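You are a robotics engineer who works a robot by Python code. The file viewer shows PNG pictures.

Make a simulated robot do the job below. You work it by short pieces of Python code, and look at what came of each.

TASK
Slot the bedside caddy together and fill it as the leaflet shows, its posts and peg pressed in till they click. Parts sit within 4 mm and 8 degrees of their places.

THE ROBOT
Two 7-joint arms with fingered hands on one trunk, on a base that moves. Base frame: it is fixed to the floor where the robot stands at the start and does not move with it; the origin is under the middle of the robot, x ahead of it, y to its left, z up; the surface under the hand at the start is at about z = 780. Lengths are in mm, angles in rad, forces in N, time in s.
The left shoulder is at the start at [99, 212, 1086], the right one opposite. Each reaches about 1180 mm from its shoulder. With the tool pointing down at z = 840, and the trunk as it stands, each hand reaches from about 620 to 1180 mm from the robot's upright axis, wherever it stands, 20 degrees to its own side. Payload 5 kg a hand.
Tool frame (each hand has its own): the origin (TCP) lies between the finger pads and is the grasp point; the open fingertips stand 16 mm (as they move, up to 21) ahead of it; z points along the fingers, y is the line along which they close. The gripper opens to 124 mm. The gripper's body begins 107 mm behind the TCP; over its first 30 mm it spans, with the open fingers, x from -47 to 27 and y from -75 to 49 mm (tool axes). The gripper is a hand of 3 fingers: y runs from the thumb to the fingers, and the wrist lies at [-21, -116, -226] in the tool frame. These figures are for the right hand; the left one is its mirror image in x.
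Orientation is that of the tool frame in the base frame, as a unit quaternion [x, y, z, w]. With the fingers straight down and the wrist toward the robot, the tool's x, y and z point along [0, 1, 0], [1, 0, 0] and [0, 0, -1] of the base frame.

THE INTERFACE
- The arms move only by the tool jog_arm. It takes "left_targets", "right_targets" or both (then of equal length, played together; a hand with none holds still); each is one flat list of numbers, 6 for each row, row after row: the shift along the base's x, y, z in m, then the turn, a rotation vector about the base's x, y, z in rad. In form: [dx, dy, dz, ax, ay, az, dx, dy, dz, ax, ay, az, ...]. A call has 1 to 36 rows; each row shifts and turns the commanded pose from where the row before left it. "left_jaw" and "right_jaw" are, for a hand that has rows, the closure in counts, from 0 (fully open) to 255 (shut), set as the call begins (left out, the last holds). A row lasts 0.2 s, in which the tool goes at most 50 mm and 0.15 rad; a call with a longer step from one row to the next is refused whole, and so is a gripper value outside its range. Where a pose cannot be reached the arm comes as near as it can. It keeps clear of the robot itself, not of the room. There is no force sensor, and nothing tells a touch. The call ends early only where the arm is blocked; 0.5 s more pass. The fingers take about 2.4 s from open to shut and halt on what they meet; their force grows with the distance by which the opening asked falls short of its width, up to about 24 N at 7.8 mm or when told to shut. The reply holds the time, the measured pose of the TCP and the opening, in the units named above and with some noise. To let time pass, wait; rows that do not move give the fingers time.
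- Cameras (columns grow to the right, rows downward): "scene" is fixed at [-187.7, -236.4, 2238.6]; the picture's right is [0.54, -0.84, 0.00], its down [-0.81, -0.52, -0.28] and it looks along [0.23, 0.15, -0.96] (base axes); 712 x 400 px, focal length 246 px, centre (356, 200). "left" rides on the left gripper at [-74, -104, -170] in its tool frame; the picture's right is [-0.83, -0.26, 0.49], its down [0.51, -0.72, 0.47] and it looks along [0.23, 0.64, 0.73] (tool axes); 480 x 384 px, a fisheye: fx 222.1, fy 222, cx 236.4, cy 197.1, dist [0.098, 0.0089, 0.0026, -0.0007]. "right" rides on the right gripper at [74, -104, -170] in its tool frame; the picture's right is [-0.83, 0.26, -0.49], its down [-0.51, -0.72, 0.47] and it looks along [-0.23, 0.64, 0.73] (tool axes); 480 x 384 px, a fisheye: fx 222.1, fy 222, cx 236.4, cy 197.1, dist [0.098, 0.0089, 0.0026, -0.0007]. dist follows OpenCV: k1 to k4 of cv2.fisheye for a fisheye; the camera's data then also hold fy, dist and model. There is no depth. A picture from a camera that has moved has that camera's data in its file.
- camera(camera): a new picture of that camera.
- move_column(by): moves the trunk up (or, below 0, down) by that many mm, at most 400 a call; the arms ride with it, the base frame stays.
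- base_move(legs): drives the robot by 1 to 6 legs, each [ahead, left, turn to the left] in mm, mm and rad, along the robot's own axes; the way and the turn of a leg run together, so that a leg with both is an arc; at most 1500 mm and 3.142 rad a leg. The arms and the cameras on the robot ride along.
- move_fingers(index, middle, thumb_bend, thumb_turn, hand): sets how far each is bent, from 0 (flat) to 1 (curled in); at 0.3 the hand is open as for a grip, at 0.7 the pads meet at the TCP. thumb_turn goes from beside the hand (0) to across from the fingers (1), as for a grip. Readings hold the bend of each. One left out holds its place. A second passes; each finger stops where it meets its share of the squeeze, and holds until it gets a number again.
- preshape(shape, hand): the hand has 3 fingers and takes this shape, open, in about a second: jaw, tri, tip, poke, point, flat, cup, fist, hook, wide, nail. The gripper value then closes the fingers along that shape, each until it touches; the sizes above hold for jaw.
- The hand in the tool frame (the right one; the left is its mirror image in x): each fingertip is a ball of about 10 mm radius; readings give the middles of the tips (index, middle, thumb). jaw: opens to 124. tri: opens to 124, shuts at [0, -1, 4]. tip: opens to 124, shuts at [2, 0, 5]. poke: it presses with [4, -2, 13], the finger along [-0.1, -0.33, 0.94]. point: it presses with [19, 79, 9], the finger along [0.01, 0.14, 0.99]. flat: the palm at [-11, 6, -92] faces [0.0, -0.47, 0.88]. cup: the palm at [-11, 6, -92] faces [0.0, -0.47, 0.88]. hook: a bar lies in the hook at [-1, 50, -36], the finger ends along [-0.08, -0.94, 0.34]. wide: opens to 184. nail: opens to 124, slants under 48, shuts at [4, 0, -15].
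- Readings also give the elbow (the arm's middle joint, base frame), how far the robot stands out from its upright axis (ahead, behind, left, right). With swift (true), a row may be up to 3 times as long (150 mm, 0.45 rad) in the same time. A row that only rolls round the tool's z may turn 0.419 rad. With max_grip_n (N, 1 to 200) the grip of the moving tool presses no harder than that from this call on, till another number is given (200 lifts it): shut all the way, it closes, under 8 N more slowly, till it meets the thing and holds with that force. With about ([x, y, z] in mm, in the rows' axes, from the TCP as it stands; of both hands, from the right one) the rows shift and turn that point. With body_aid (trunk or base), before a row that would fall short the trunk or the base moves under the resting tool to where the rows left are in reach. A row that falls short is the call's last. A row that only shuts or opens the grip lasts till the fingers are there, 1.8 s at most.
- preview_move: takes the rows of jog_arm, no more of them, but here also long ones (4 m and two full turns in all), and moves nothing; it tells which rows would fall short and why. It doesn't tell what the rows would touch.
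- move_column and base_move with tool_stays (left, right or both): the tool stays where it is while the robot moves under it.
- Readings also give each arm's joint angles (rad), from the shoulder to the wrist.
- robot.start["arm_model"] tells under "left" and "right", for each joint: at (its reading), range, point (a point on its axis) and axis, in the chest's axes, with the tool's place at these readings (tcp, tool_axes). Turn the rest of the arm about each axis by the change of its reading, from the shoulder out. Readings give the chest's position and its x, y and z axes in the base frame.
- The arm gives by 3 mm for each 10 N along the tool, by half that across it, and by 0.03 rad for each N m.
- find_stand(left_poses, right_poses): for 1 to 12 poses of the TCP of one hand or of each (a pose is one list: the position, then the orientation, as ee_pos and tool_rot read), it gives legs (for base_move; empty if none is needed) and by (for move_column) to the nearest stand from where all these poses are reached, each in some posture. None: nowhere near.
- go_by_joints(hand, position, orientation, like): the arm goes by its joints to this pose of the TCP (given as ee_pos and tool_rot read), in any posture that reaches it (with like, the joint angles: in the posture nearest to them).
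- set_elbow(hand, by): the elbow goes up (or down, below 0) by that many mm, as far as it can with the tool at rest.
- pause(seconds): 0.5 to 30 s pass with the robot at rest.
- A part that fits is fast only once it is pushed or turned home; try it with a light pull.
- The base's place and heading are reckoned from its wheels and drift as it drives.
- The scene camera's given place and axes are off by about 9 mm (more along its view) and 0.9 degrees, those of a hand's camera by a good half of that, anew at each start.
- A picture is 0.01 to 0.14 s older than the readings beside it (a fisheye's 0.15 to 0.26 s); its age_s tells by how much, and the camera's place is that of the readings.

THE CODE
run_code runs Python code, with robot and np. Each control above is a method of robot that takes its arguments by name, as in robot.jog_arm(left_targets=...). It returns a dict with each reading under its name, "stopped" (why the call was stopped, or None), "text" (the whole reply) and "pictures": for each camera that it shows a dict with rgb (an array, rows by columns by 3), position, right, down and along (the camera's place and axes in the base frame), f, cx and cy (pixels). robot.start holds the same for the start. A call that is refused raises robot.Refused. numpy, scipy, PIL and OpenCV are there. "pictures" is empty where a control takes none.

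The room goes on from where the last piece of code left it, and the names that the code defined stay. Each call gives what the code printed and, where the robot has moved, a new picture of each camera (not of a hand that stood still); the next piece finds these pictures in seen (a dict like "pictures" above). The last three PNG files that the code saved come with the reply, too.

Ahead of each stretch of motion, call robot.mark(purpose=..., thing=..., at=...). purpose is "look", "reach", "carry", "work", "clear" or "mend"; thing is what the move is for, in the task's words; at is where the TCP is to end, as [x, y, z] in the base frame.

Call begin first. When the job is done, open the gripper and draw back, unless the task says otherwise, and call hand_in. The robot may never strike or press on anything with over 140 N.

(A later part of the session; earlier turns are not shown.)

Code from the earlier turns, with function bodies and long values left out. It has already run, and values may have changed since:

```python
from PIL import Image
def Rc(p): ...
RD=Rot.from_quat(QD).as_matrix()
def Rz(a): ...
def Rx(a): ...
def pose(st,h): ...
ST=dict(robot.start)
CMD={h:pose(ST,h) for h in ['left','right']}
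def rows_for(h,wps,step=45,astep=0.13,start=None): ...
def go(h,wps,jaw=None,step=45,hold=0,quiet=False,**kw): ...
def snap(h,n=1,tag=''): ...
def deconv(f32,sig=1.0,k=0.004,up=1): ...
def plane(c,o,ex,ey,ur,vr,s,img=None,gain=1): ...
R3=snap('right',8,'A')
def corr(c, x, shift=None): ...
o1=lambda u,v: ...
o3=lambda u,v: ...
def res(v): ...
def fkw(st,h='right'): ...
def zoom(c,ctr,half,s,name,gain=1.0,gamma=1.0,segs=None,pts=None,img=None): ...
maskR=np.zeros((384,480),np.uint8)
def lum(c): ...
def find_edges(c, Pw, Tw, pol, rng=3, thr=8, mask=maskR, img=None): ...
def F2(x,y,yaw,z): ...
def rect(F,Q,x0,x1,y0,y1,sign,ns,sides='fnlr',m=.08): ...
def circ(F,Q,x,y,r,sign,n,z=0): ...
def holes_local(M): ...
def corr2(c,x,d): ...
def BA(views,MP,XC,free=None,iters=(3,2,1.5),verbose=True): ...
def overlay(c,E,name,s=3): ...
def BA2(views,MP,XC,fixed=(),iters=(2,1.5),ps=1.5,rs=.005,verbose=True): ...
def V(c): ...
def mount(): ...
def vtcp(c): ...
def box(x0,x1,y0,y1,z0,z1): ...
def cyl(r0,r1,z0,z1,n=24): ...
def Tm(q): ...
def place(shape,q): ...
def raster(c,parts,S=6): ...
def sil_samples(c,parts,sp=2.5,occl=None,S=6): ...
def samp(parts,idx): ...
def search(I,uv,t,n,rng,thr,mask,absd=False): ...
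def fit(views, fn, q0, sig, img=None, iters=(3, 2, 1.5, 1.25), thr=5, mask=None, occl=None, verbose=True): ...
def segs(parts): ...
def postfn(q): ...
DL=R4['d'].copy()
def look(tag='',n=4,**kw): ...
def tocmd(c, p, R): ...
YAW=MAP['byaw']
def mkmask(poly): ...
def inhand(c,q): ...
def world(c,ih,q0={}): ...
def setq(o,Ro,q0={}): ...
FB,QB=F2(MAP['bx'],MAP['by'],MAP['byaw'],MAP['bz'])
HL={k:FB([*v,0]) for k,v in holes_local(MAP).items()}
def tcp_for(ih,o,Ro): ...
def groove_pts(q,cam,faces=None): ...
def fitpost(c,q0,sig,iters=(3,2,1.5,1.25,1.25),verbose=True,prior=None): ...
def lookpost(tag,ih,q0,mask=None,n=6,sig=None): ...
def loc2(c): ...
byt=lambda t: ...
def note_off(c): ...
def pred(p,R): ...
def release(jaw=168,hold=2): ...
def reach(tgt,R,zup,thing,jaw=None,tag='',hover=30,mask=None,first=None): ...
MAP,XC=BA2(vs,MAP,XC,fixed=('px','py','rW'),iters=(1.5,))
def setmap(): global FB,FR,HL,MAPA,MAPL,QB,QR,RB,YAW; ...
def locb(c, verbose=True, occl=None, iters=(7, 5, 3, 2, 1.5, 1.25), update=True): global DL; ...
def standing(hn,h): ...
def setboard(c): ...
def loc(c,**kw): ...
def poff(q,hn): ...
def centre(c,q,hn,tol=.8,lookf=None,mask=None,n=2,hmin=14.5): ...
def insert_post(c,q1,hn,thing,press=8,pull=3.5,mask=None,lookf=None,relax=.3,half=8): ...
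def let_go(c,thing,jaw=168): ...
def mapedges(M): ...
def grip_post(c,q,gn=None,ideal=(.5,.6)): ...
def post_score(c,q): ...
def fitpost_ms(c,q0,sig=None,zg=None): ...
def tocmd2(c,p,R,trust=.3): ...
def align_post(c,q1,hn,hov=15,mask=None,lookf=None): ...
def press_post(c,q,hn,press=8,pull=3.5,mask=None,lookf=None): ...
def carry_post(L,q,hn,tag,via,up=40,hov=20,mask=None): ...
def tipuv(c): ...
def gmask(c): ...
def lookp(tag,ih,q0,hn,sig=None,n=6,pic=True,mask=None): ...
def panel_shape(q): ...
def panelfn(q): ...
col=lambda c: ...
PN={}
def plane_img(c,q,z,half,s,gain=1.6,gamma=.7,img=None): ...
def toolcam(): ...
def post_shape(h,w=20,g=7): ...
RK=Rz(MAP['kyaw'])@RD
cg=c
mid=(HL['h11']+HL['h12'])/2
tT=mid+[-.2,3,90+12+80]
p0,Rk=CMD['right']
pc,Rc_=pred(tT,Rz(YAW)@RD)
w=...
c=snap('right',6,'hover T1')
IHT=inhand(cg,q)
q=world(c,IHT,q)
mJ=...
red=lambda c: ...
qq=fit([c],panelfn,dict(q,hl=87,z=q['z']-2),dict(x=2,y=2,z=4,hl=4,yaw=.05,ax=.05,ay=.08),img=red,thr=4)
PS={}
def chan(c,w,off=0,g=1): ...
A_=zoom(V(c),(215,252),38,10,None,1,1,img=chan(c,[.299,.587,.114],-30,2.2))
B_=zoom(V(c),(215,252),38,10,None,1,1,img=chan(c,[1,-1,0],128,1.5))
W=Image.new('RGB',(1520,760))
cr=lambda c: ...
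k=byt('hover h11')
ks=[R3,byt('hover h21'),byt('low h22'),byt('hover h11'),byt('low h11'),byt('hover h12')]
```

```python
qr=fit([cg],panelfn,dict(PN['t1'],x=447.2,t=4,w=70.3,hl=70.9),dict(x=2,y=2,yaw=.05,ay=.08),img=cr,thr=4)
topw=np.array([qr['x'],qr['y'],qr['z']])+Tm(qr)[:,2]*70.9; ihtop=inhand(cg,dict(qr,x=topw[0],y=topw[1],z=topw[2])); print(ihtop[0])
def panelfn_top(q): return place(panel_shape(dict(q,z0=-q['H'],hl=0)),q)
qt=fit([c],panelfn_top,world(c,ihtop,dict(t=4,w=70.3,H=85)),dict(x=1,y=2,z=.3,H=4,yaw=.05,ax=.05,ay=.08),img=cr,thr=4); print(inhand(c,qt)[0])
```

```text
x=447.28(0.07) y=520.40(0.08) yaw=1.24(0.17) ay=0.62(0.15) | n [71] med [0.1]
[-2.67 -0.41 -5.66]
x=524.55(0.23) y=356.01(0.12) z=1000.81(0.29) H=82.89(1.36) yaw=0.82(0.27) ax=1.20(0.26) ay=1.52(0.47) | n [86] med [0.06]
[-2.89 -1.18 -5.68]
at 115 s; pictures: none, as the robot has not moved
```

```python
SPN=dict(x=2,y=2,z=.25,yaw=.05,ax=.05,ay=.08)
def fitposts(c,hns,occl=None,verbose=False):
    out={}
    for hn in hns:
        h=90 if hn[1]=='1' else 60; q0=standing(hn,h); q0['yaw']=YAW+PYAW.get(hn,0)
        qq=fit([c],postfn,q0,dict(x=.3,y=.3,yaw=.01,ax=.006,ay=.006),occl=occl,verbose=verbose,iters=(2,1.25,1.25)); out[hn]=np.array([qq['x'],qq['y'],qq['z']])+Tm(qq)[:,2]*h
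    return out
PYAW=dict(h11=np.radians(-.9),h12=np.radians(-.6),h13=0,h21=np.radians(.7),h22=np.radians(-4.1),h23=np.radians(5))
def slot(c,a,b,q):
    T=fitposts(c,(a,b),occl=panelfn(q)); nom={k:HL[k]+[0,0,90 if k[1]=='1' else 60] for k in T}
    print('  tops-nominal',[np.round(T[k]-nom[k],2)[:2] for k in T])
    T={k:.6*T[k]+.4*nom[k] for k in T}; d=T[a]-T[b]
    return (T[a]+T[b])/2,np.arctan2(-d[0],d[1])
def poffs(q,m,yw):
    d=Rz(-yw)@(np.array([q['x'],q['y'],q['z']])-m); print('  panel-slot (across,along,up)',d,'yaw',round(np.degrees(q['yaw']-yw),2),'tilt',np.degrees(Rz(-yw)@[q['ax'],q['ay'],0])[:2]); return d
qb=dict(qt,hl=84); o=np.array([qt['x'],qt['y'],qt['z']])-Tm(qt)[:,2]*84; qb.update(x=o[0],y=o[1],z=o[2]); qb.pop('H')
qb=fit([c],panelfn,qb,SPN,img=cr,thr=4); m,yw=slot(c,'h11','h12',qb); poffs(qb,m,yw)
def lookpan(tag,ih,q0,a,b,img,mask,sig=None,pic=True,getslot=True):
    c=snap('right',6,tag); c['cmd']=CMD['right']; c['mask']=mask; locb(c,iters=(4,3,2,1.5,1.25))
    q=fit([c],panelfn,world(c,ih,q0),sig or SPN,img=img,thr=4); print('  in hand',inhand(c,q)[0],ST['right_fingertips'])
    m,yw=slot(c,a,b,q); d=poffs(q,m,yw)
    if pic: zoom(V(c),(220,255),55,10,'a.png',1.3,.8,segs=segs(panelfn(q)))
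    return c,q,m,yw
def align_pan(c,q,m,yw,hov=3):
    ih=inhand(c,q); pT,RT=tcp_for(ih,m+[0,0,hov],Rz(yw)); pc,Rk=tocmd2(c,pT,RT,trust=.5)
    go('right',[(pc+[0,0,3],Rk,5),(pc,Rk,2)],hold=3,quiet=True); return ih
ih=align_pan(c,qb,m,yw)
c,qb,m,yw=lookpan('low T1',ih,qb,'h11','h12',cr,mJ)
```

```text
x=522.77(0.12) y=357.55(0.13) z=916.93(0.24) yaw=0.62(0.15) ax=1.04(0.13) ay=1.11(0.11) | n [86] med [0.06]
  tops-nominal [array([ 0.87, -0.32]), array([ 0.43, -0.33])]
  panel-slot (across,along,up) [ 0.2   2.6  13.44] yaw -2.71 tilt [1.1  1.05]
loc board 94/109 rest 220/249 TCP [524.57 357.   984.63] rot [-1.01 -1.14  5.89] | -cmd [ 1.53 -0.06 -0.35] | board moved [-0.02 -0.  ] 0.01 sd [0.1  0.08]
x=523.26(0.13) y=354.47(0.13) z=906.52(0.24) yaw=3.32(0.16) ax=0.17(0.13) ay=0.03(0.12) | n [86] med [0.09]
  in hand [-0.93 -3.04 78.1 ] [[9.2, 8.9, 4.9], [-14.8, 8.2, 5.7], [1.3, -12.2, 2.9]]
  tops-nominal [array([ 0.96, -0.27]), array([ 0.58, -0.37])]
  panel-slot (across,along,up) [ 0.49 -0.53  3.03] yaw -0.05 tilt [0.17 0.02]
at 117 s; pictures: scene, right, a.png
```

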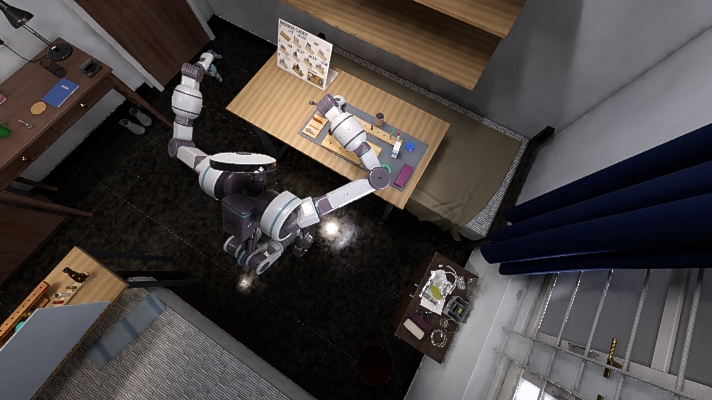

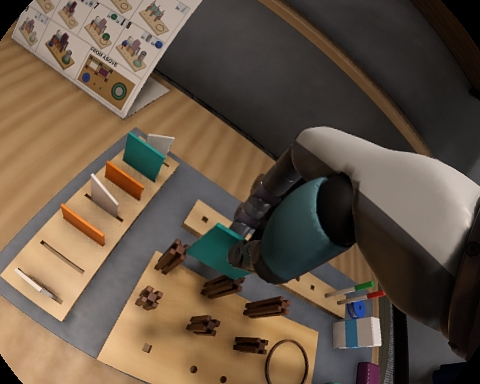

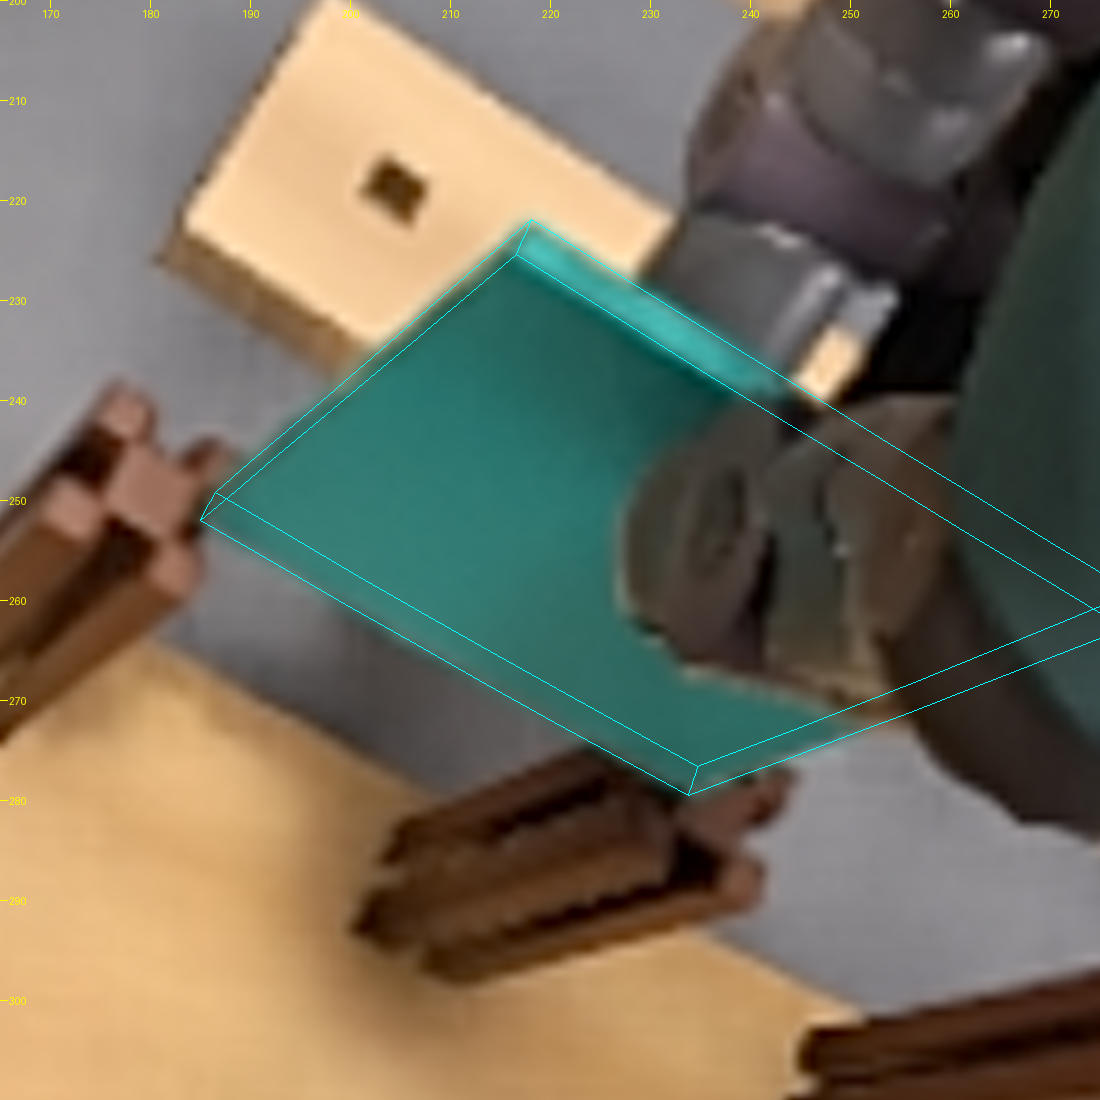

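```python
def enter_pan(c,q,m,yw,a,b,img,mask,thing,depth=6,relax=.25):
    ih=inhand(c,q); off=np.array([q['x'],q['y'],q['z']])-m; p0,Rk=CMD['right']; now=vtcp(c)[0]-p0
    dy=yw-q['yaw']; Rn=Rz(dy)@Rk if abs(dy)>.012 else Rk
    robot.mark(purpose='work',thing=thing,at=list(map(float,vtcp(c)[0]-off-[0,0,m[2]-MAP['bz']])))
    go('right',[(p0-[off[0],off[1],1],Rn,4),(p0-[off[0],off[1],off[2]+depth],Rn,2.2)],hold=1,quiet=True)
    c,q,m,yw=lookpan('in '+thing,ih,q,a,b,img,mask,sig=dict(SPN,z=1.5))
    give=vtcp(c)[0][2]-CMD['right'][0][2]-now[2]; print('  give',round(give,1),'shift in hand',inhand(c,q)[0]-ih[0]); return c,q,m,yw
c,qb,m,yw=enter_pan(c,qb,m,yw,'h11','h12',cr,mJ,'teal back panel')
```

```text
loc board 95/111 rest 215/245 TCP [522.67 358.33 976.55] rot [-1.08 -1.19  5.91] | -cmd [0.15 0.77 0.61] | board moved [-0.03 -0.04] -0.03 sd [0.1  0.08]
x=521.07(0.61) y=352.27(0.30) z=899.49(1.36) yaw=1.26(0.28) ax=-2.48(0.29) ay=-0.10(0.29) | n [52] med [0.08]
  in hand [-4.33 -3.74 77.11] [[9.2, 8.9, 4.9], [-16.0, 7.6, 4.8], [2.2, -11.4, 3.2]]
  tops-nominal [array([ 1.15, -0.42]), array([ 0.37, -0.19])]
  panel-slot (across,along,up) [-1.83 -2.54 -4.  ] yaw -1.91 tilt [-2.48  0.04]
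  give 1.0 shift in hand [-3.4  -0.69 -0.99]
at 118 s; pictures: scene, right, a.png
```

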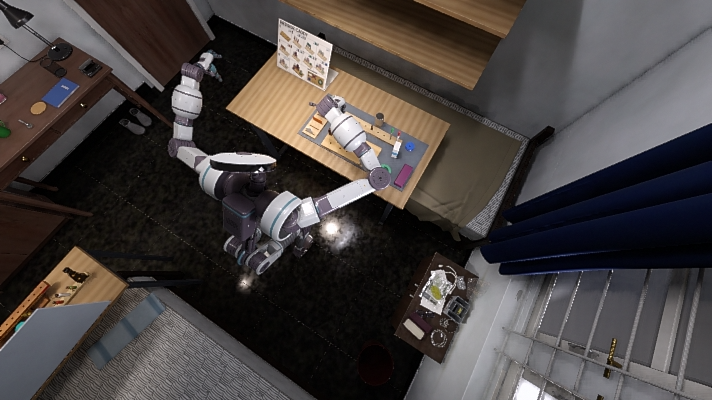

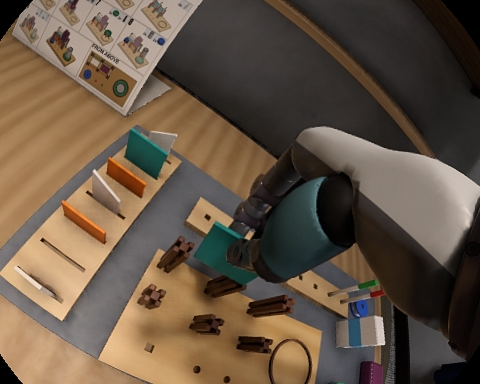

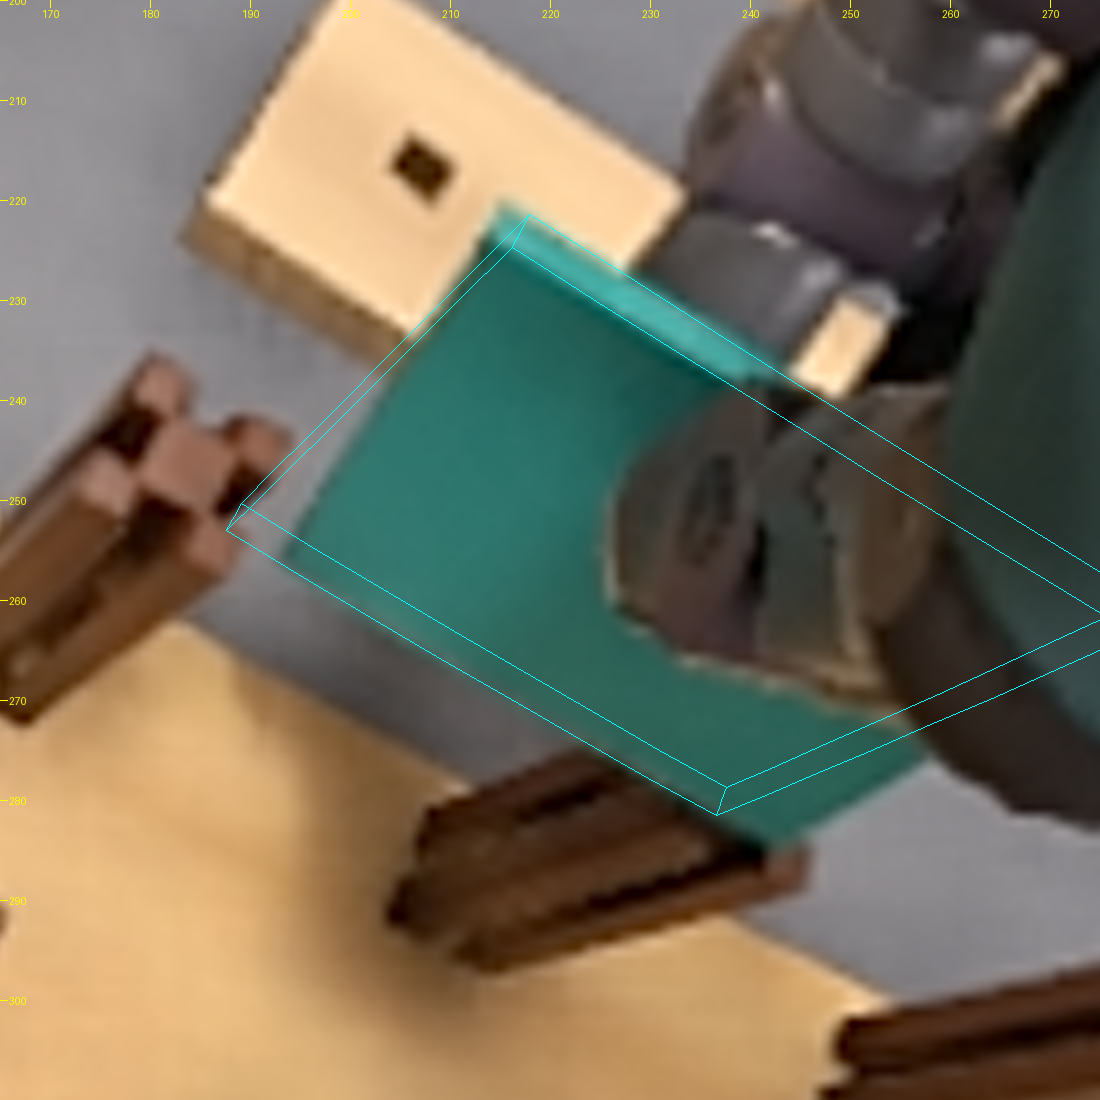

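```python
def corners(q):
    R=Tm(q);o=np.array([q['x'],q['y'],q['z']]); return o+R[:,1]*q['w']/2,o-R[:,1]*q['w']/2
mJ=mkmask([[480,180],[420,152],[340,123],[305,124],[285,143],[236,205],[228,222],[226,229],[236,230],[262,236],[238,236],[227,243],[222,255],[225,264],[233,269],[251,273],[256,279],[275,292],[300,290],[330,275],[356,270],[385,305],[440,340],[440,384],[480,384]])
c['mask']=mJ
q2=fit([c],panelfn,dict(qb,y=345,x=522,z=899.5,ax=-.14,yaw=yw),dict(SPN,z=1.5,y=4,ax=.1),img=cr,thr=4,iters=(4,3,2,1.5,1.25))
print(corners(q2),m,inhand(c,q2)[0]); T=fitposts(c,('h11','h12'),occl=panelfn(q2),verbose=True); print(T)
zoom(V(c),(220,255),55,10,'a.png',1.3,.8,segs=segs(panelfn(q2)))
```

```text
x=520.22(0.22) y=345.17(0.14) z=902.15(0.50) yaw=-1.60(0.20) ax=-9.03(0.09) ay=0.08(0.14) | n [118] med [0.06]
(array([521.2 , 379.87, 896.64]), array([519.25, 310.46, 907.67])) [522.76 354.91 903.49] [-11.36  -5.26  74.55]
x=519.97(0.17) y=396.16(0.09) yaw=2.72(0.32) ax=0.33(0.09) ay=0.60(0.16) | n [128] med [0.12]
x=524.89(0.14) y=314.21(0.14) yaw=3.00(0.48) ax=0.15(0.18) ay=0.18(0.19) | n [75] med [0.06]
{'h11': array([520.91, 395.65, 903.48]), 'h12': array([525.17, 313.98, 903.49])}
at 118 s; pictures: a.png
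```

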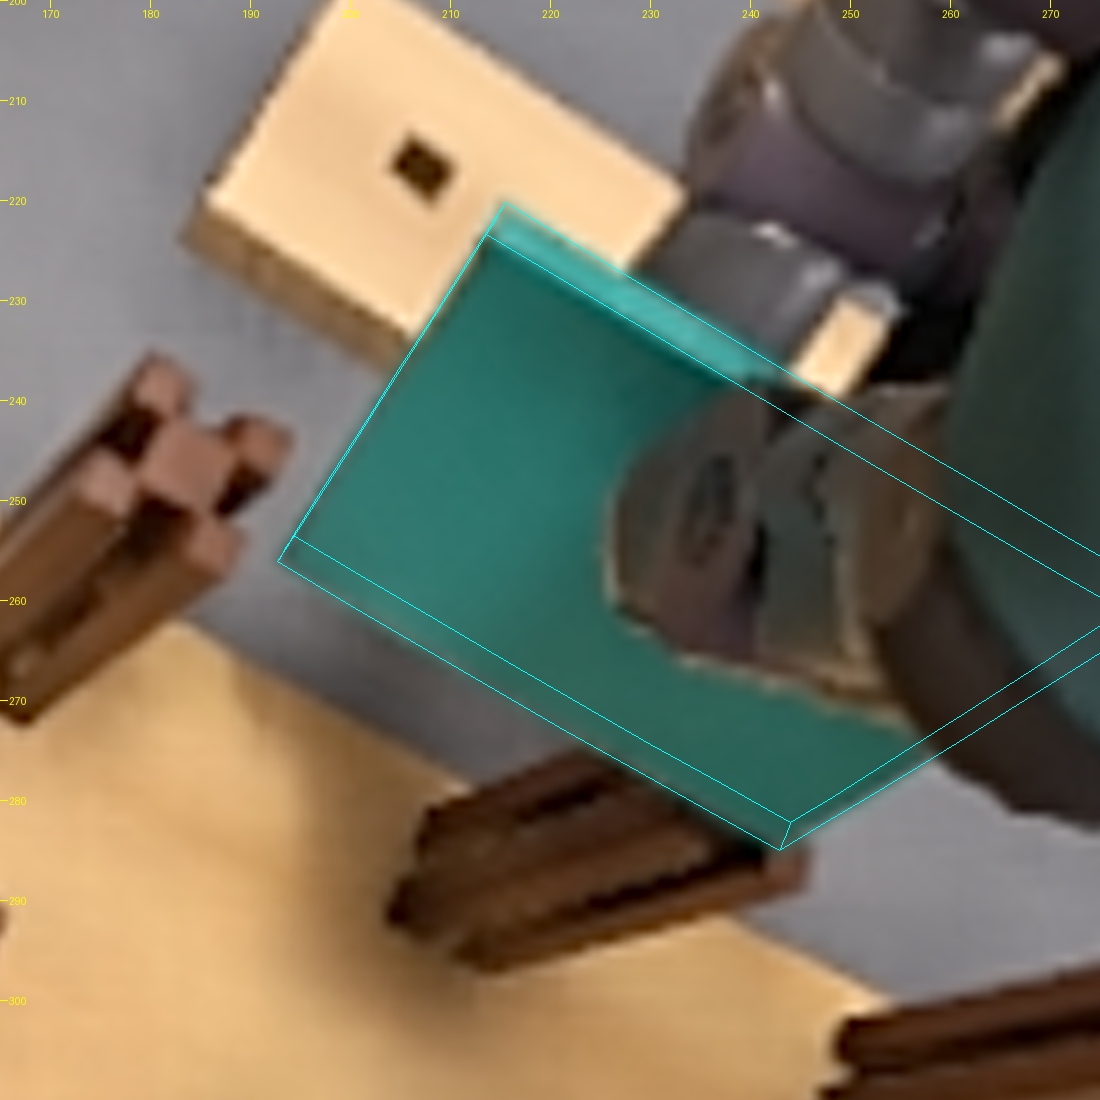

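```python
def inboard(k):
    # the view, moved rigidly so that its board lies where the board is now
    x=locb(k,verbose=False,update=False); v=V(k); ctr=FB([-85,-180,0]); Q=Rz(-x[2])
    pos=Q@(v['position']-ctr-[x[0],x[1],0])+ctr; M=Rc(v)@Q.T
    kk=dict(k); kk['fixed']=(pos,M); return kk
_V=V
def V(c):
    if 'fixed' in c:
        d=dict(c); d['position']=c['fixed'][0]; d['right'],d['down'],d['along']=c['fixed'][1]; return d
    return _V(c)
dl=DL.copy()
BV={}
for t in('hover T1','low T1','hover t1','grip t1','hover h11','low h11','hover h12','low h12','hover h13','low h13','at t3','at t2','hover h23','low2 h23','rel h22'):
    k=byt(t); DL=k['d'].copy(); BV[t]=inboard(k)
DL=dl
vis=dict(h11=['hover T1','low T1','hover t1','grip t1'],h12=['hover T1','hover t1','grip t1','hover h11','low h11'],h13=['hover T1','low T1','grip t1','hover h11','low h11','hover h12'],
 h21=['hover T1','hover t1','hover h11','hover h12','low h12','hover h13','low h13','hover h23','low2 h23','rel h22'],h22=['hover T1','hover t1','hover h11','hover h12','low h12','hover h13','low h13','hover h23','low2 h23'],h23=['hover T1','hover t1','hover h11','hover h12','low h12','hover h13','low h13'])
PS={}
for hn,ts in vis.items():
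    print(hn,end=' '); qq=fit([BV[t] for t in ts],postfn,dict(standing(hn,90 if hn[1]=='1' else 60),yaw=YAW+PYAW[hn]),dict(x=.5,y=.5,h=2,w=.5,yaw=.03,ax=.01,ay=.01),iters=(2,1.25,1.25)); PS[hn]=qq
    print('    base off',np.array([qq['x'],qq['y']])-HL[hn][:2],'top off',(np.array([qq['x'],qq['y'],qq['z']])+Tm(qq)[:,2]*qq['h']-HL[hn]))
```

```text
h11 x=519.85(0.18) y=396.09(0.08) h=91.34(1.17) w=19.65(0.10) yaw=2.84(0.42) ax=0.16(0.13) ay=0.36(0.33) | n [120, 127] med [0.14, 0.08]
    base off [0.05 0.08] top off [ 0.62 -0.18 91.33]
h12 x=525.06(0.12) y=314.18(0.13) h=89.80(1.08) w=19.69(0.09) yaw=4.03(0.55) ax=0.38(0.33) ay=0.23(0.29) | n [93, 23, 18, 44, 6] med [0.08, 0.19, 0.17, 0.05, 0.22]
    base off [0.25 0.01] top off [ 0.61 -0.59 89.8 ]
h13 x=530.02(0.08) y=232.31(0.11) h=90.20(0.41) w=19.79(0.06) yaw=3.38(0.39) ax=0.14(0.26) ay=0.19(0.16) | n [99, 97, 19, 86, 80, 49] med [0.13, 0.1, 0.2, 0.09, 0.13, 0.1]
    base off [ 0.2  -0.01] top off [ 0.5  -0.23 90.2 ]
h21 x=462.07(0.03) y=392.44(0.03) h=60.69(0.11) w=19.93(0.02) yaw=4.15(0.10) ax=0.12(0.04) ay=0.22(0.05) | n [133, 17, 92, 193, 172, 93, 93, 84, 81, 145] med [0.13, 0.23, 0.1, 0.14, 0.16, 0.1, 0.11, 0.16, 0.16, 0.13]
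    base off [ 0.15 -0.03] top off [ 0.39 -0.16 60.69]
h22 x=467.09(0.04) y=310.57(0.03) h=60.27(0.12) w=19.88(0.03) yaw=-0.02(0.13) ax=0.19(0.05) ay=0.21(0.06) | n [101, 75, 87, 101, 89, 163, 158, 100, 97] med [0.15, 0.17, 0.12, 0.14, 0.15, 0.2, 0.19, 0.15, 0.19]
    base off [ 0.17 -0.06] top off [ 0.4  -0.26 60.27]
h23 x=472.08(0.05) y=228.66(0.08) h=60.41(0.19) w=19.97(0.04) yaw=9.07(0.18) ax=0.02(0.14) ay=0.04(0.08) | n [146, 83, 98, 94, 151, 97, 102] med [0.13, 0.14, 0.15, 0.16, 0.13, 0.09, 0.23]
    base off [ 0.15 -0.13] top off [ 0.2  -0.14 60.41]
at 118 s; pictures: none, as the robot has not moved
```

```python
q2.update(w=70.7,hl=85); q2=fit([c],panelfn,q2,dict(SPN,z=3),img=cr,thr=4); print(corners(q2),inhand(c,q2)[0])
TOPH={hn:(90.3 if hn[1]=='1' else 60.4) for hn in PS}
def slot0(a,b):
    T={k:HL[k]+[.4,-.2,TOPH[k]] for k in(a,b)}; d=T[a]-T[b]; L=np.linalg.norm(d[:2]); u=np.r_[d[:2]/L,0]
    return dict(a=T[a]-u*4.95,b=T[b]+u*4.95,u=u,yaw=np.arctan2(-u[0],u[1]),m=(T[a]+T[b])/2)
def tilt_pose(S,w,th,gap,up):
    # panel pose with its corner at end a (local +y) lowest, 'gap' short of the groove bottom and 'up' above the post top
    Ro=Rz(S['yaw'])@Rx(-th); return S['a']-S['u']*gap+[0,0,up]-Ro[:,1]*w/2,Ro
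def pan_report(q,S):
    a,b=corners(q); f=lambda v:Rz(-S['yaw'])@v
    print('  corner a',f(a-S['a']),'corner b',f(b-S['b']),'yaw',round(np.degrees(q['yaw']-S['yaw']),2),'tilt',np.degrees(f([q['ax'],q['ay'],0]))[:2])
def lookpan(tag,ih,q0,a,b,img,mask,sig=None,pic=True,iters=(3,2,1.5,1.25),occl=None):
    c=snap('right',6,tag); c['cmd']=CMD['right']; c['mask']=mask; locb(c,iters=(4,3,2,1.5,1.25))
    q=fit([c],panelfn,world(c,ih,q0),sig or SPN,img=img,thr=4,iters=iters,occl=occl); print('  in hand',inhand(c,q)[0],ST['right_fingertips'])
    S=slot0(a,b); pan_report(q,S)
    if pic: zoom(V(c),(220,255),55,10,'a.png',1.3,.8,segs=segs(panelfn(q)))
    return c,q,S
TH=np.radians(6); S=slot0('h11','h12'); ih=inhand(c,q2)
pT,RT=tcp_for(ih,*tilt_pose(S,70.7,TH,2.3,3.5)); pc,Rk=tocmd2(c,pT,RT,trust=.4); p0,_=CMD['right']; print(pc-p0)
robot.mark(purpose='mend',thing='teal back panel',at=list(map(float,pT)))
go('right',[(p0+[0,0,13],None,7),(pc+[0,0,2],Rk,5),(pc,Rk,2)],hold=3,quiet=True,jaw=255,max_grip_n=14)
c,qb,S=lookpan('tilt T1',ih,q2,'h11','h12',cr,mJ)
```

```text
x=520.74(0.23) y=344.77(0.15) z=901.04(0.52) yaw=-1.51(0.21) ax=-9.02(0.09) ay=-0.17(0.13) | n [120] med [0.05]
(array([521.68, 379.68, 895.5 ]), array([519.81, 309.87, 906.58])) [-11.78  -4.81  75.68]
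[ 1.98  5.28 11.09]
loc board 89/97 rest 241/262 TCP [525.35 362.98 988.13] rot [ 1.83 -0.83 11.13] | -cmd [0.85 0.14 1.09] | board moved [0.1  0.14] 0.04 sd [0.09 0.09]
x=521.57(0.13) y=355.01(0.11) z=912.02(0.24) yaw=5.34(0.19) ax=-3.99(0.12) ay=1.00(0.13) | n [92] med [0.09]
  in hand [-9.4  -6.57 75.75] [[8.3, 9.4, 4.9], [-15.5, 7.1, 5.8], [0.3, -10.9, 3.2]]
  corner a [-2.28 -0.8   5.84] corner b [-0.01  0.8  10.63] yaw 1.8 tilt [-3.92  1.24]
at 120 s; pictures: scene, right, a.png
```

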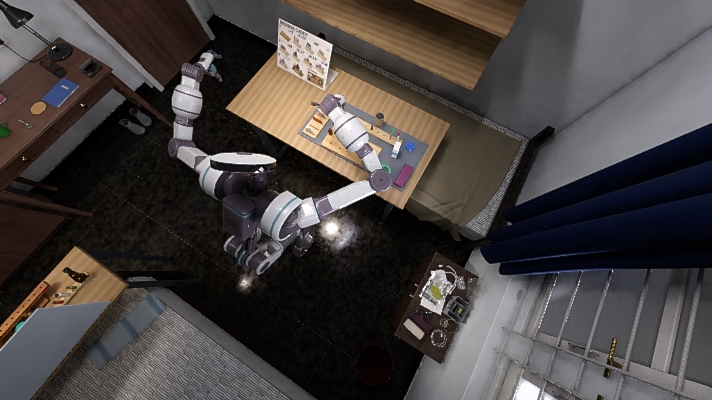

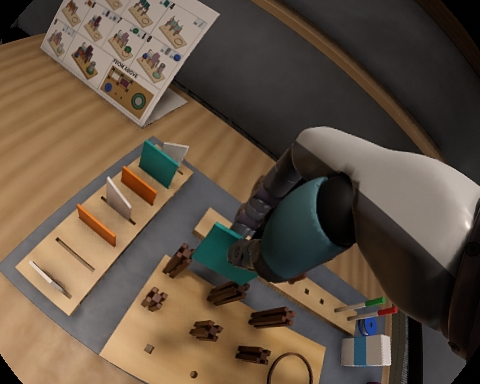

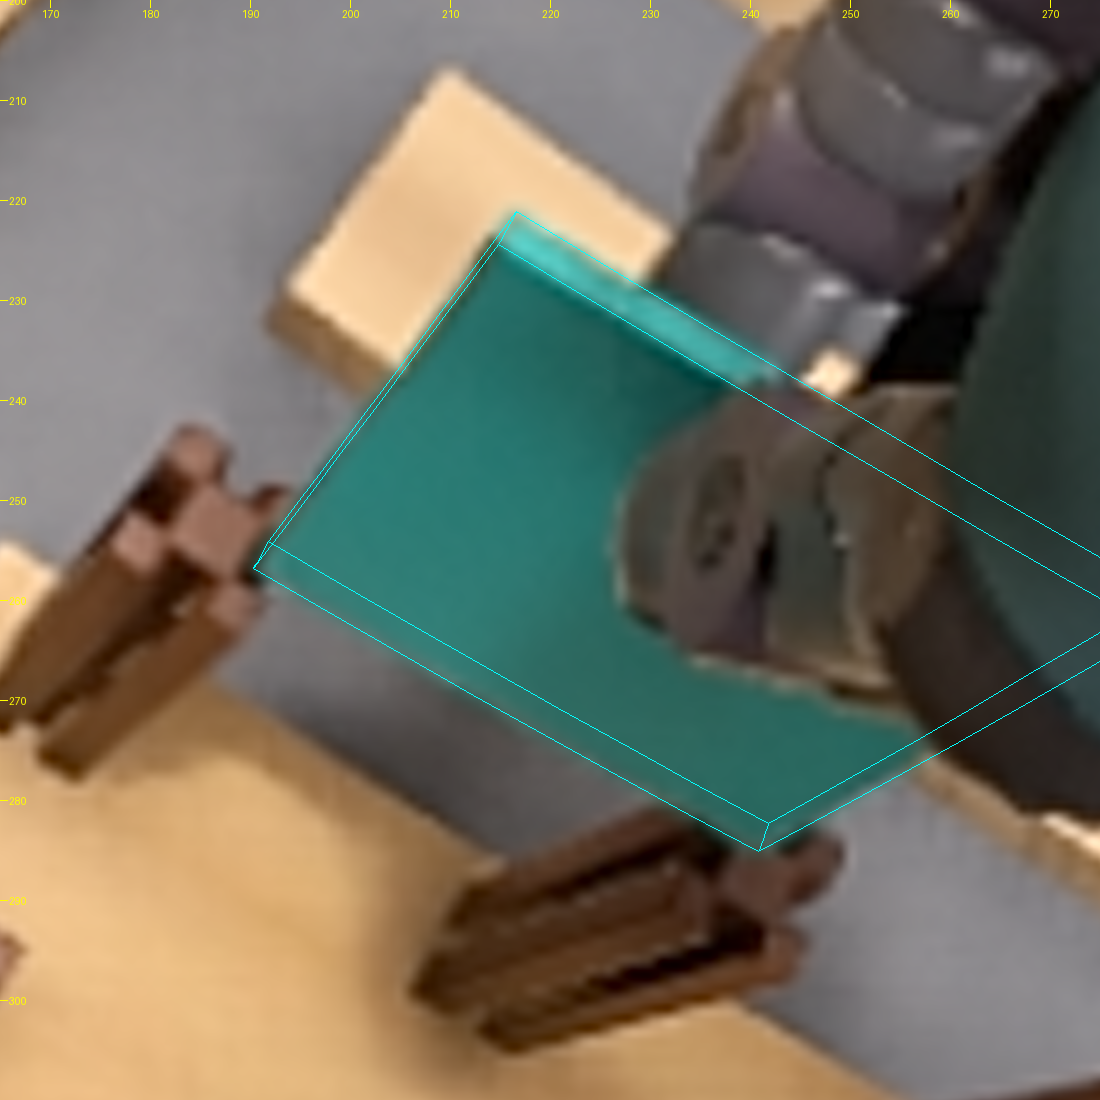

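```python
def pcmd(c,ih,o,Ro,trust=.6):
    pT,RT=tcp_for(ih,o,Ro); return tocmd2(c,pT,RT,trust=trust)
def corner_in(c,q,S,th=TH):
    ih=inhand(c,q); w=q['w']; d=w*np.sin(th)/2
    w_=[(*pcmd(c,ih,*tilt_pose(S,w,th,2.3,2.5)),2.5),(*pcmd(c,ih,*tilt_pose(S,w,th,2.3,-d)),2.2),(*pcmd(c,ih,*tilt_pose(S,w,th,-.2,-d)),1.3)]
    go('right',w_,hold=1,quiet=True); return ih
robot.mark(purpose='work',thing='teal back panel',at=[525,360,892])
ih=corner_in(c,qb,S)
c,qb,S=lookpan('corner T1',ih,qb,'h11','h12',cr,mJ)
```

```text
loc board 84/94 rest 237/263 TCP [525.84 366.3  979.73] rot [-0.17 -2.37  9.35] | -cmd [ 1.51 -0.3   0.62] | board moved [ 0.02 -0.16] -0.01 sd [0.1  0.08]
x=523.65(0.13) y=355.16(0.11) z=903.79(0.23) yaw=3.82(0.19) ax=-6.31(0.11) ay=-0.03(0.13) | n [92] med [0.09]
  in hand [-10.15  -7.07  75.78] [[8.3, 9.4, 4.9], [-15.5, 7.1, 5.8], [0.3, -10.9, 3.2]]
  corner a [ 0.73 -0.72 -3.87] corner b [1.11 1.11 3.88] yaw 0.29 tilt [-6.3   0.36]
at 121 s; pictures: scene, right, a.png
```

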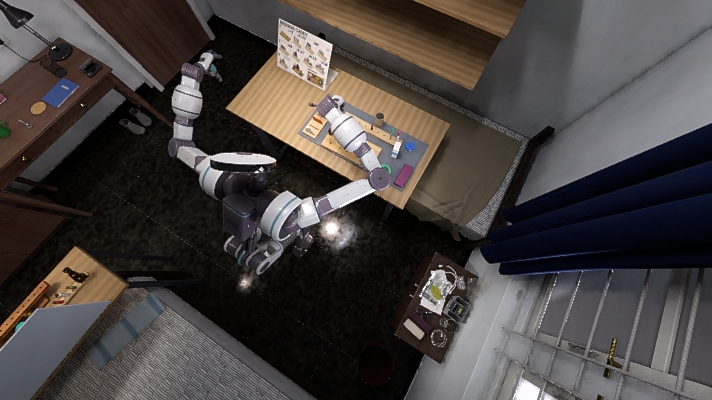

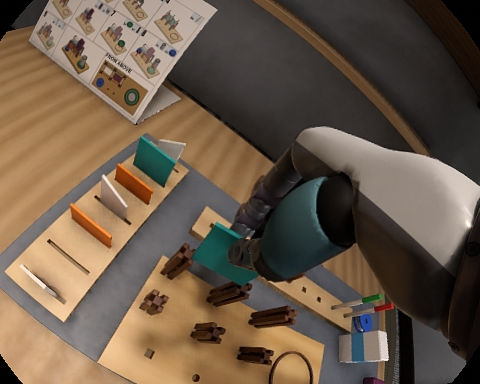

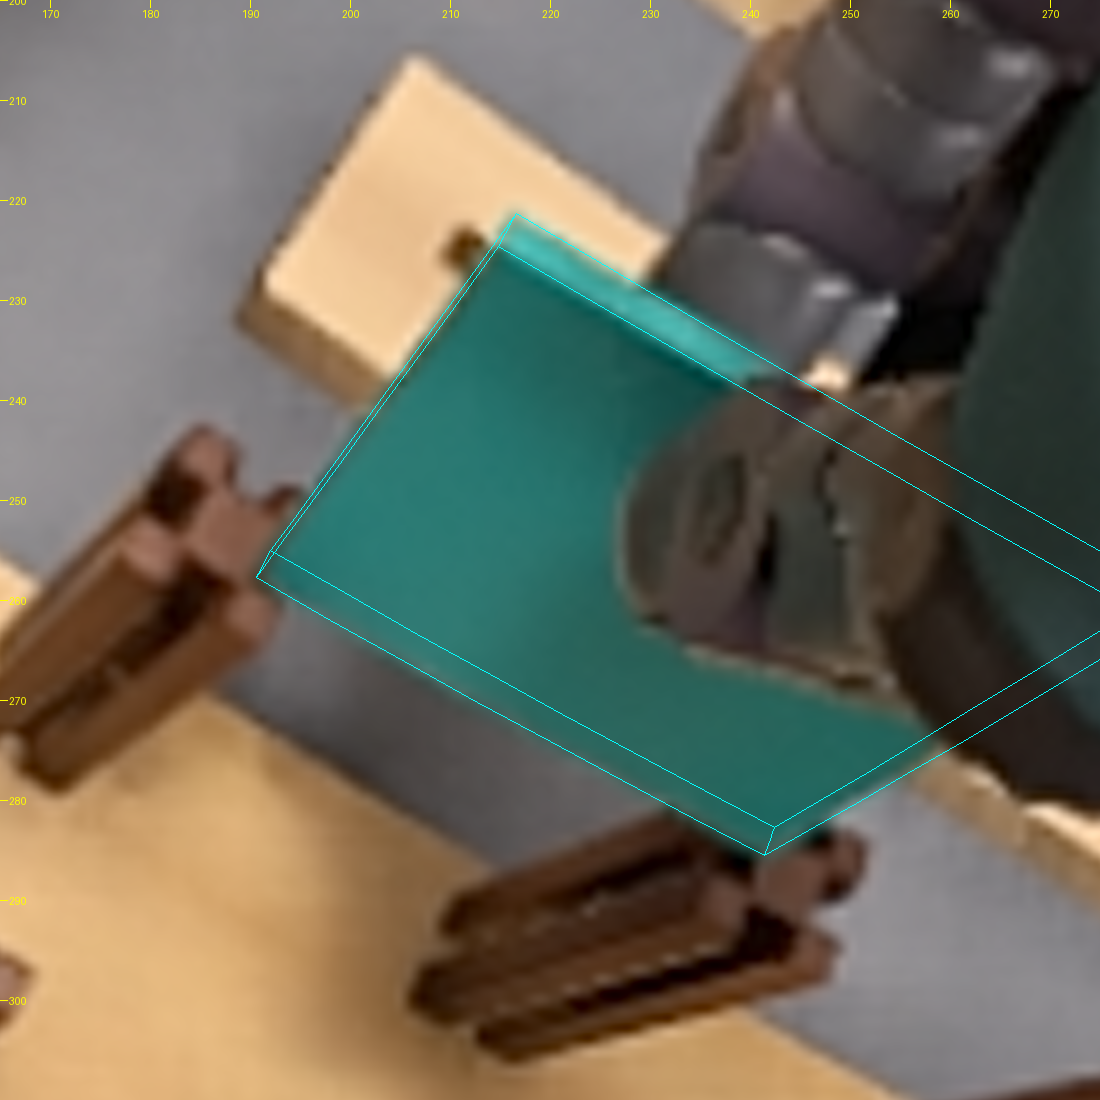

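```python
def second_in(c,q,S,depth=26,th=TH,ih=None):
    ih=ih or inhand(c,q); w=q['w']; d=w*np.sin(th)
    w_=[(*pcmd(c,ih,*tilt_pose(S,w,th,.6,-d-3),trust=.8),2.2),(*pcmd(c,ih,*tilt_pose(S,w,th/2,.9,-d-9),trust=.8),3),(*pcmd(c,ih,S['m']-[0,0,depth],Rz(S['yaw']),trust=.7),4)]
    go('right',w_,hold=1,quiet=True); return ih
ih=second_in(c,qb,S)
def stand_parts(hns): return sum([postfn(dict(standing(h,TOPH[h]),yaw=PS[h]['yaw']-YAWP+YAW)) for h in hns],[])
YAWP=YAW
c,qb,S=lookpan('in T1',ih,qb,'h11','h12',cr,mJ,sig=dict(SPN,z=1))
```

```text
loc board 71/81 rest 222/240 TCP [524.87 359.14 956.64] rot [ 5.31 -2.98  8.83] | -cmd [0.82 1.34 2.49] | board moved [-0.03  0.11] 0.03 sd [0.1  0.08]
x=522.82(0.29) y=354.71(0.17) z=879.66(0.61) yaw=3.99(0.25) ax=-1.08(0.16) ay=0.21(0.15) | n [70] med [0.09]
  in hand [-10.83  -7.21  76.03] [[5.8, 8.5, 5.3], [-15.5, 7.1, 5.8], [-0.3, -11.8, 2.9]]
  corner a [ -0.11  -1.06 -24.79] corner b [  0.41   0.35 -23.48] yaw 0.42 tilt [-1.06  0.28]
at 123 s; pictures: scene, right, a.png
```

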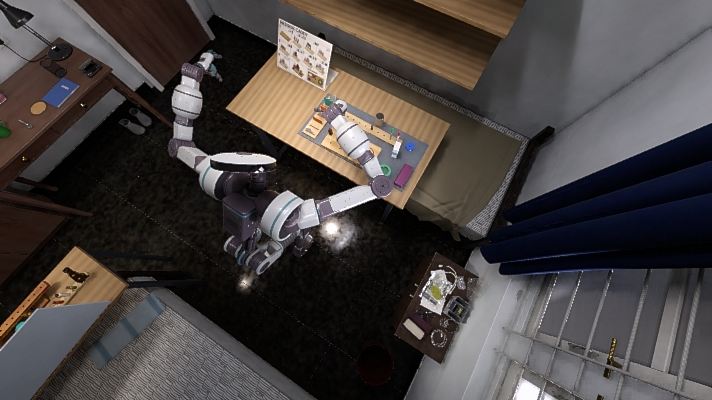

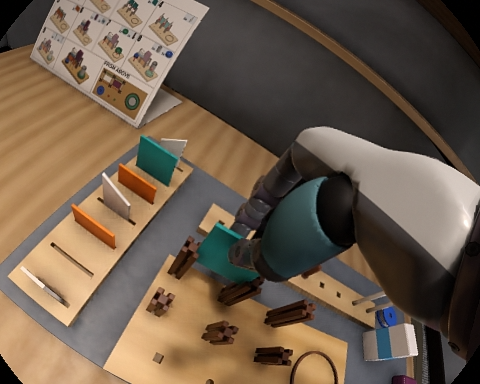

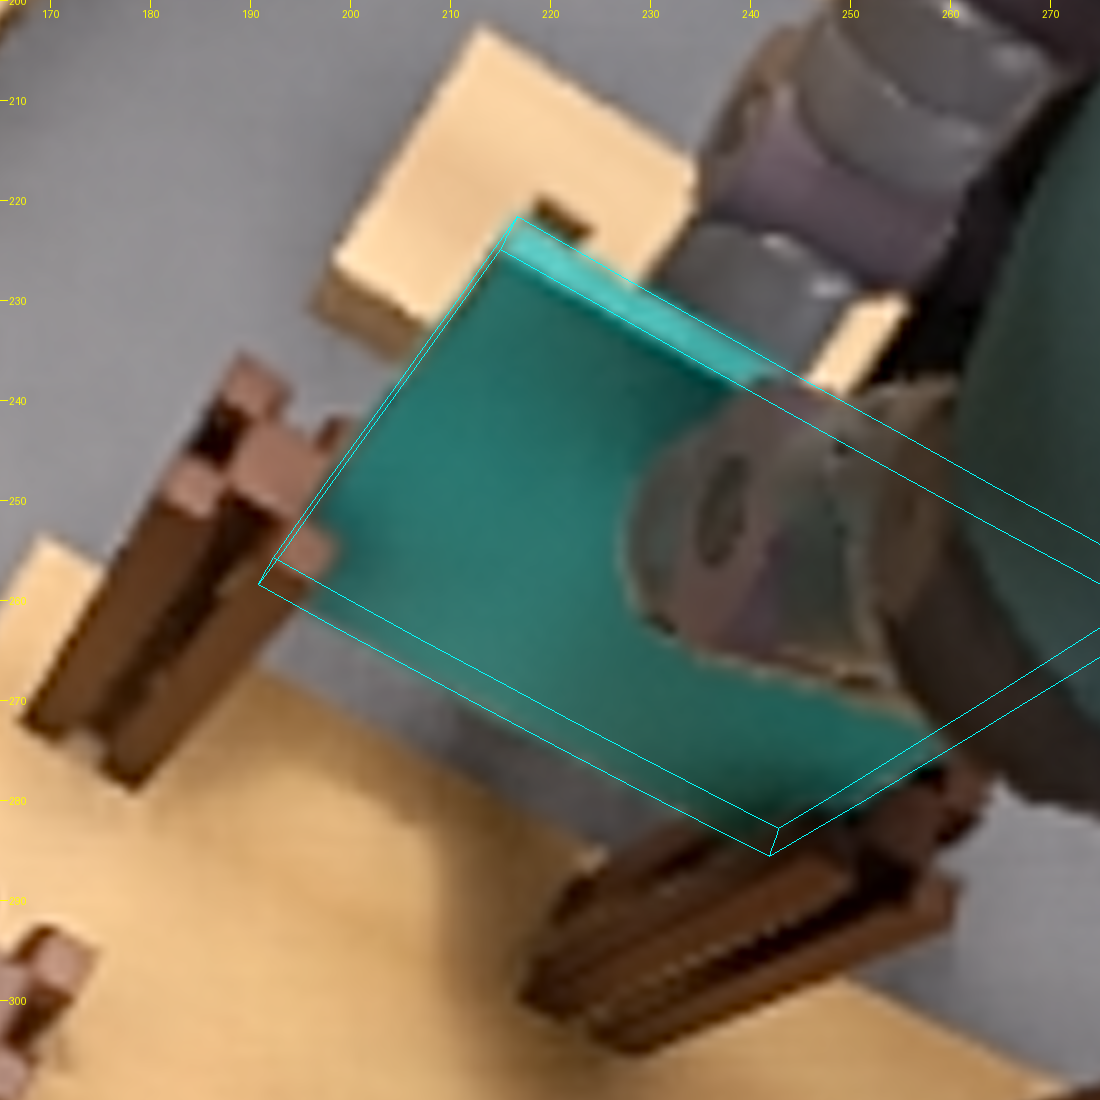

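```python
def slide_home(c,q,S,short=0.,step=8):
    p0,Rk=CMD['right']; now=vtcp(c)[0]-p0; d=q['z']-MAP['bz']-short+.5*(now[2]-1)
    go('right',[(p0+[0,-.6*now[1]*0,-d+8],Rk,step),(p0+[0,0,-d],Rk,4)],hold=1,quiet=True)
ih=inhand(c,qb); p0,Rk=CMD['right']; CMD['right']=(p0,Rk)
d=qb['z']-MAP['bz']
go('right',[(p0+[0,-.8,-20],Rk,8),(p0+[0,-.8,-d+8],Rk,10),(p0+[0,-.8,-d],Rk,4)],hold=1,quiet=True)
c,qb,S=lookpan('home T1',ih,qb,'h11','h12',cr,mJ,sig=dict(SPN,z=1),occl=None)
```

```text
loc board 71/76 rest 169/188 TCP [524.36 357.3  891.68] rot [ 5.97 -2.88  8.77] | -cmd [0.31 0.3  3.7 ] | board moved [-0.08  0.03] -0.01 sd [0.1  0.07]
x=523.20(0.46) y=354.14(1.64) z=814.77(0.97) yaw=2.79(0.60) ax=-0.46(1.11) ay=-0.54(0.22) | n [34] med [0.07]
  in hand [-10.6   -6.08  76.01] [[7.8, 9.2, 4.9], [-15.5, 7.1, 5.8], [-0.3, -11.8, 2.9]]
  corner a [  1.02  -1.68 -89.33] corner b [  0.07  -0.27 -88.72] yaw -0.77 tilt [-0.5  -0.51]
at 126 s; pictures: scene, right, a.png
```

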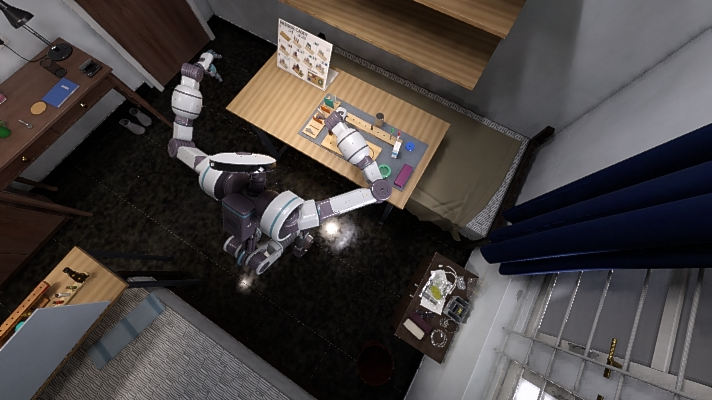

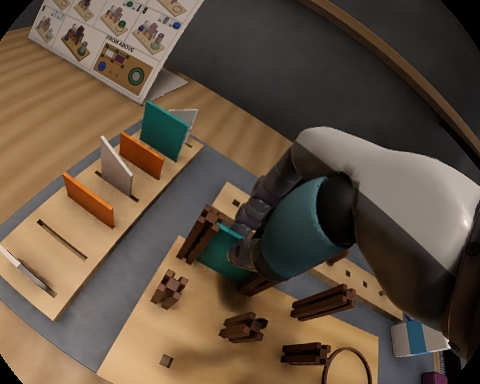

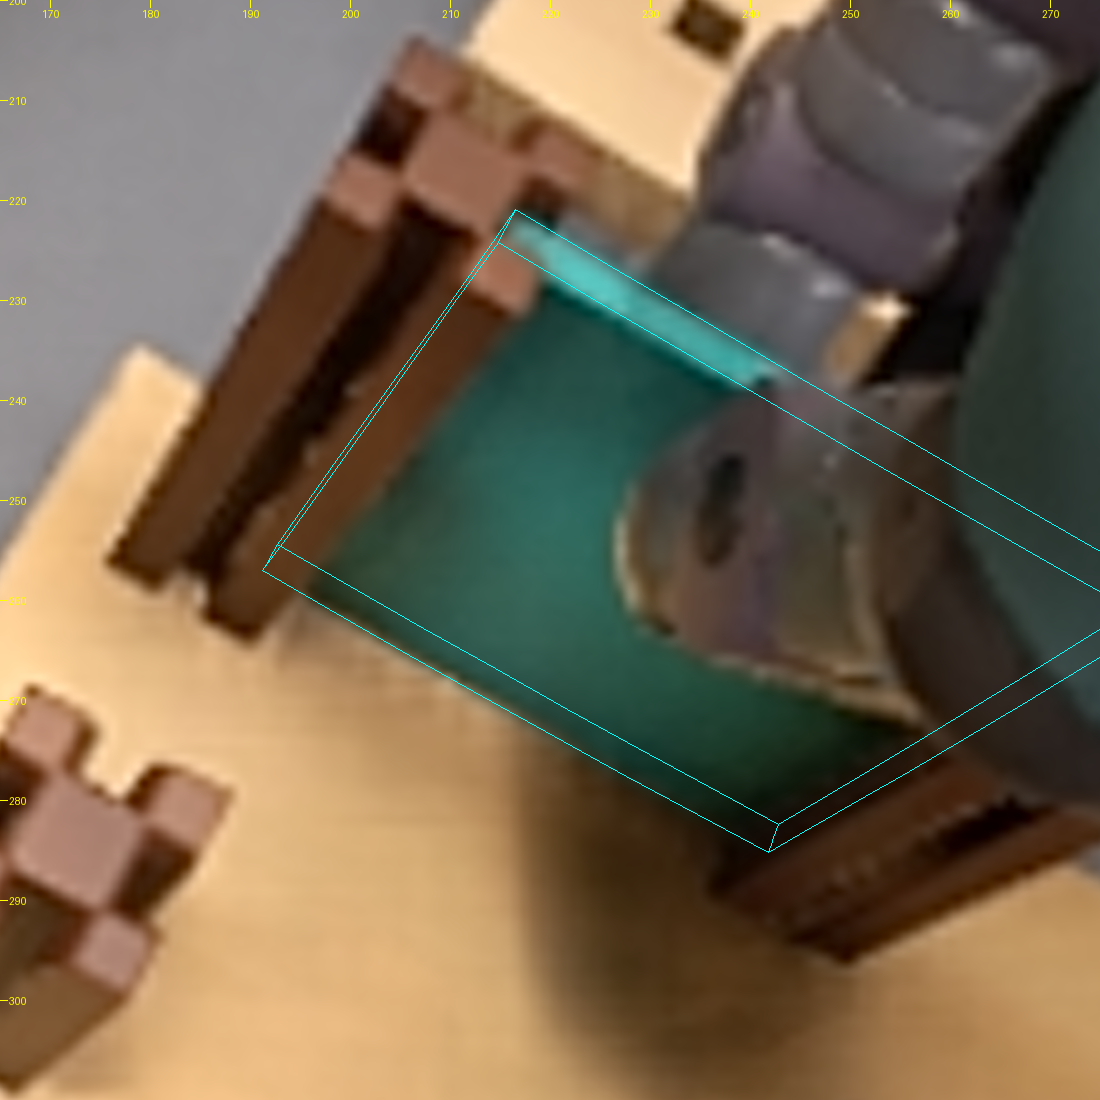

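```python
def let_go2(thing,jaw=205,lift=0):
    p=pose(ST,'right')[0]; robot.mark(purpose='clear',thing=thing,at=[float(p[0]),float(p[1]),float(p[2]+40)])
    go('right',[],jaw=jaw,hold=1,quiet=True)
let_go2('teal back panel')
PN['t2'].update(x=639.0,t=4,w=70.7,hl=70.9,ay=.008)
tgt=np.array([639.8,PN['t2']['y']+2.5,872.5])
mJo=maskR
c=reach(tgt,RK,932,'teal back panel',tag='at t2p',mask=maskR,first=24)
zoom(V(c),(235,250),60,9,'a.png',1.2,.8,segs=segs(panelfn(PN['t2'])))
```

```text
right t 130.0 pos [639.1 528.3 872.9] err [-0.76  0.3   0.59] rot err(deg) [-0.03 -0.04  0.08] open 24.8 q [ 2.07  0.21 -1.35  1.41  0.83 -1.46  1.13]
loc board 0/0 rest 222/241 TCP [642.87 526.46 872.56] rot [0.03 0.23 1.35] | -cmd [ 3.01 -1.54  0.25] | board moved [0. 0.] 0.0 sd [5. 5.]
off target [ 3.07 -1.84  0.06]
at 130 s; pictures: scene, right, a.png
```

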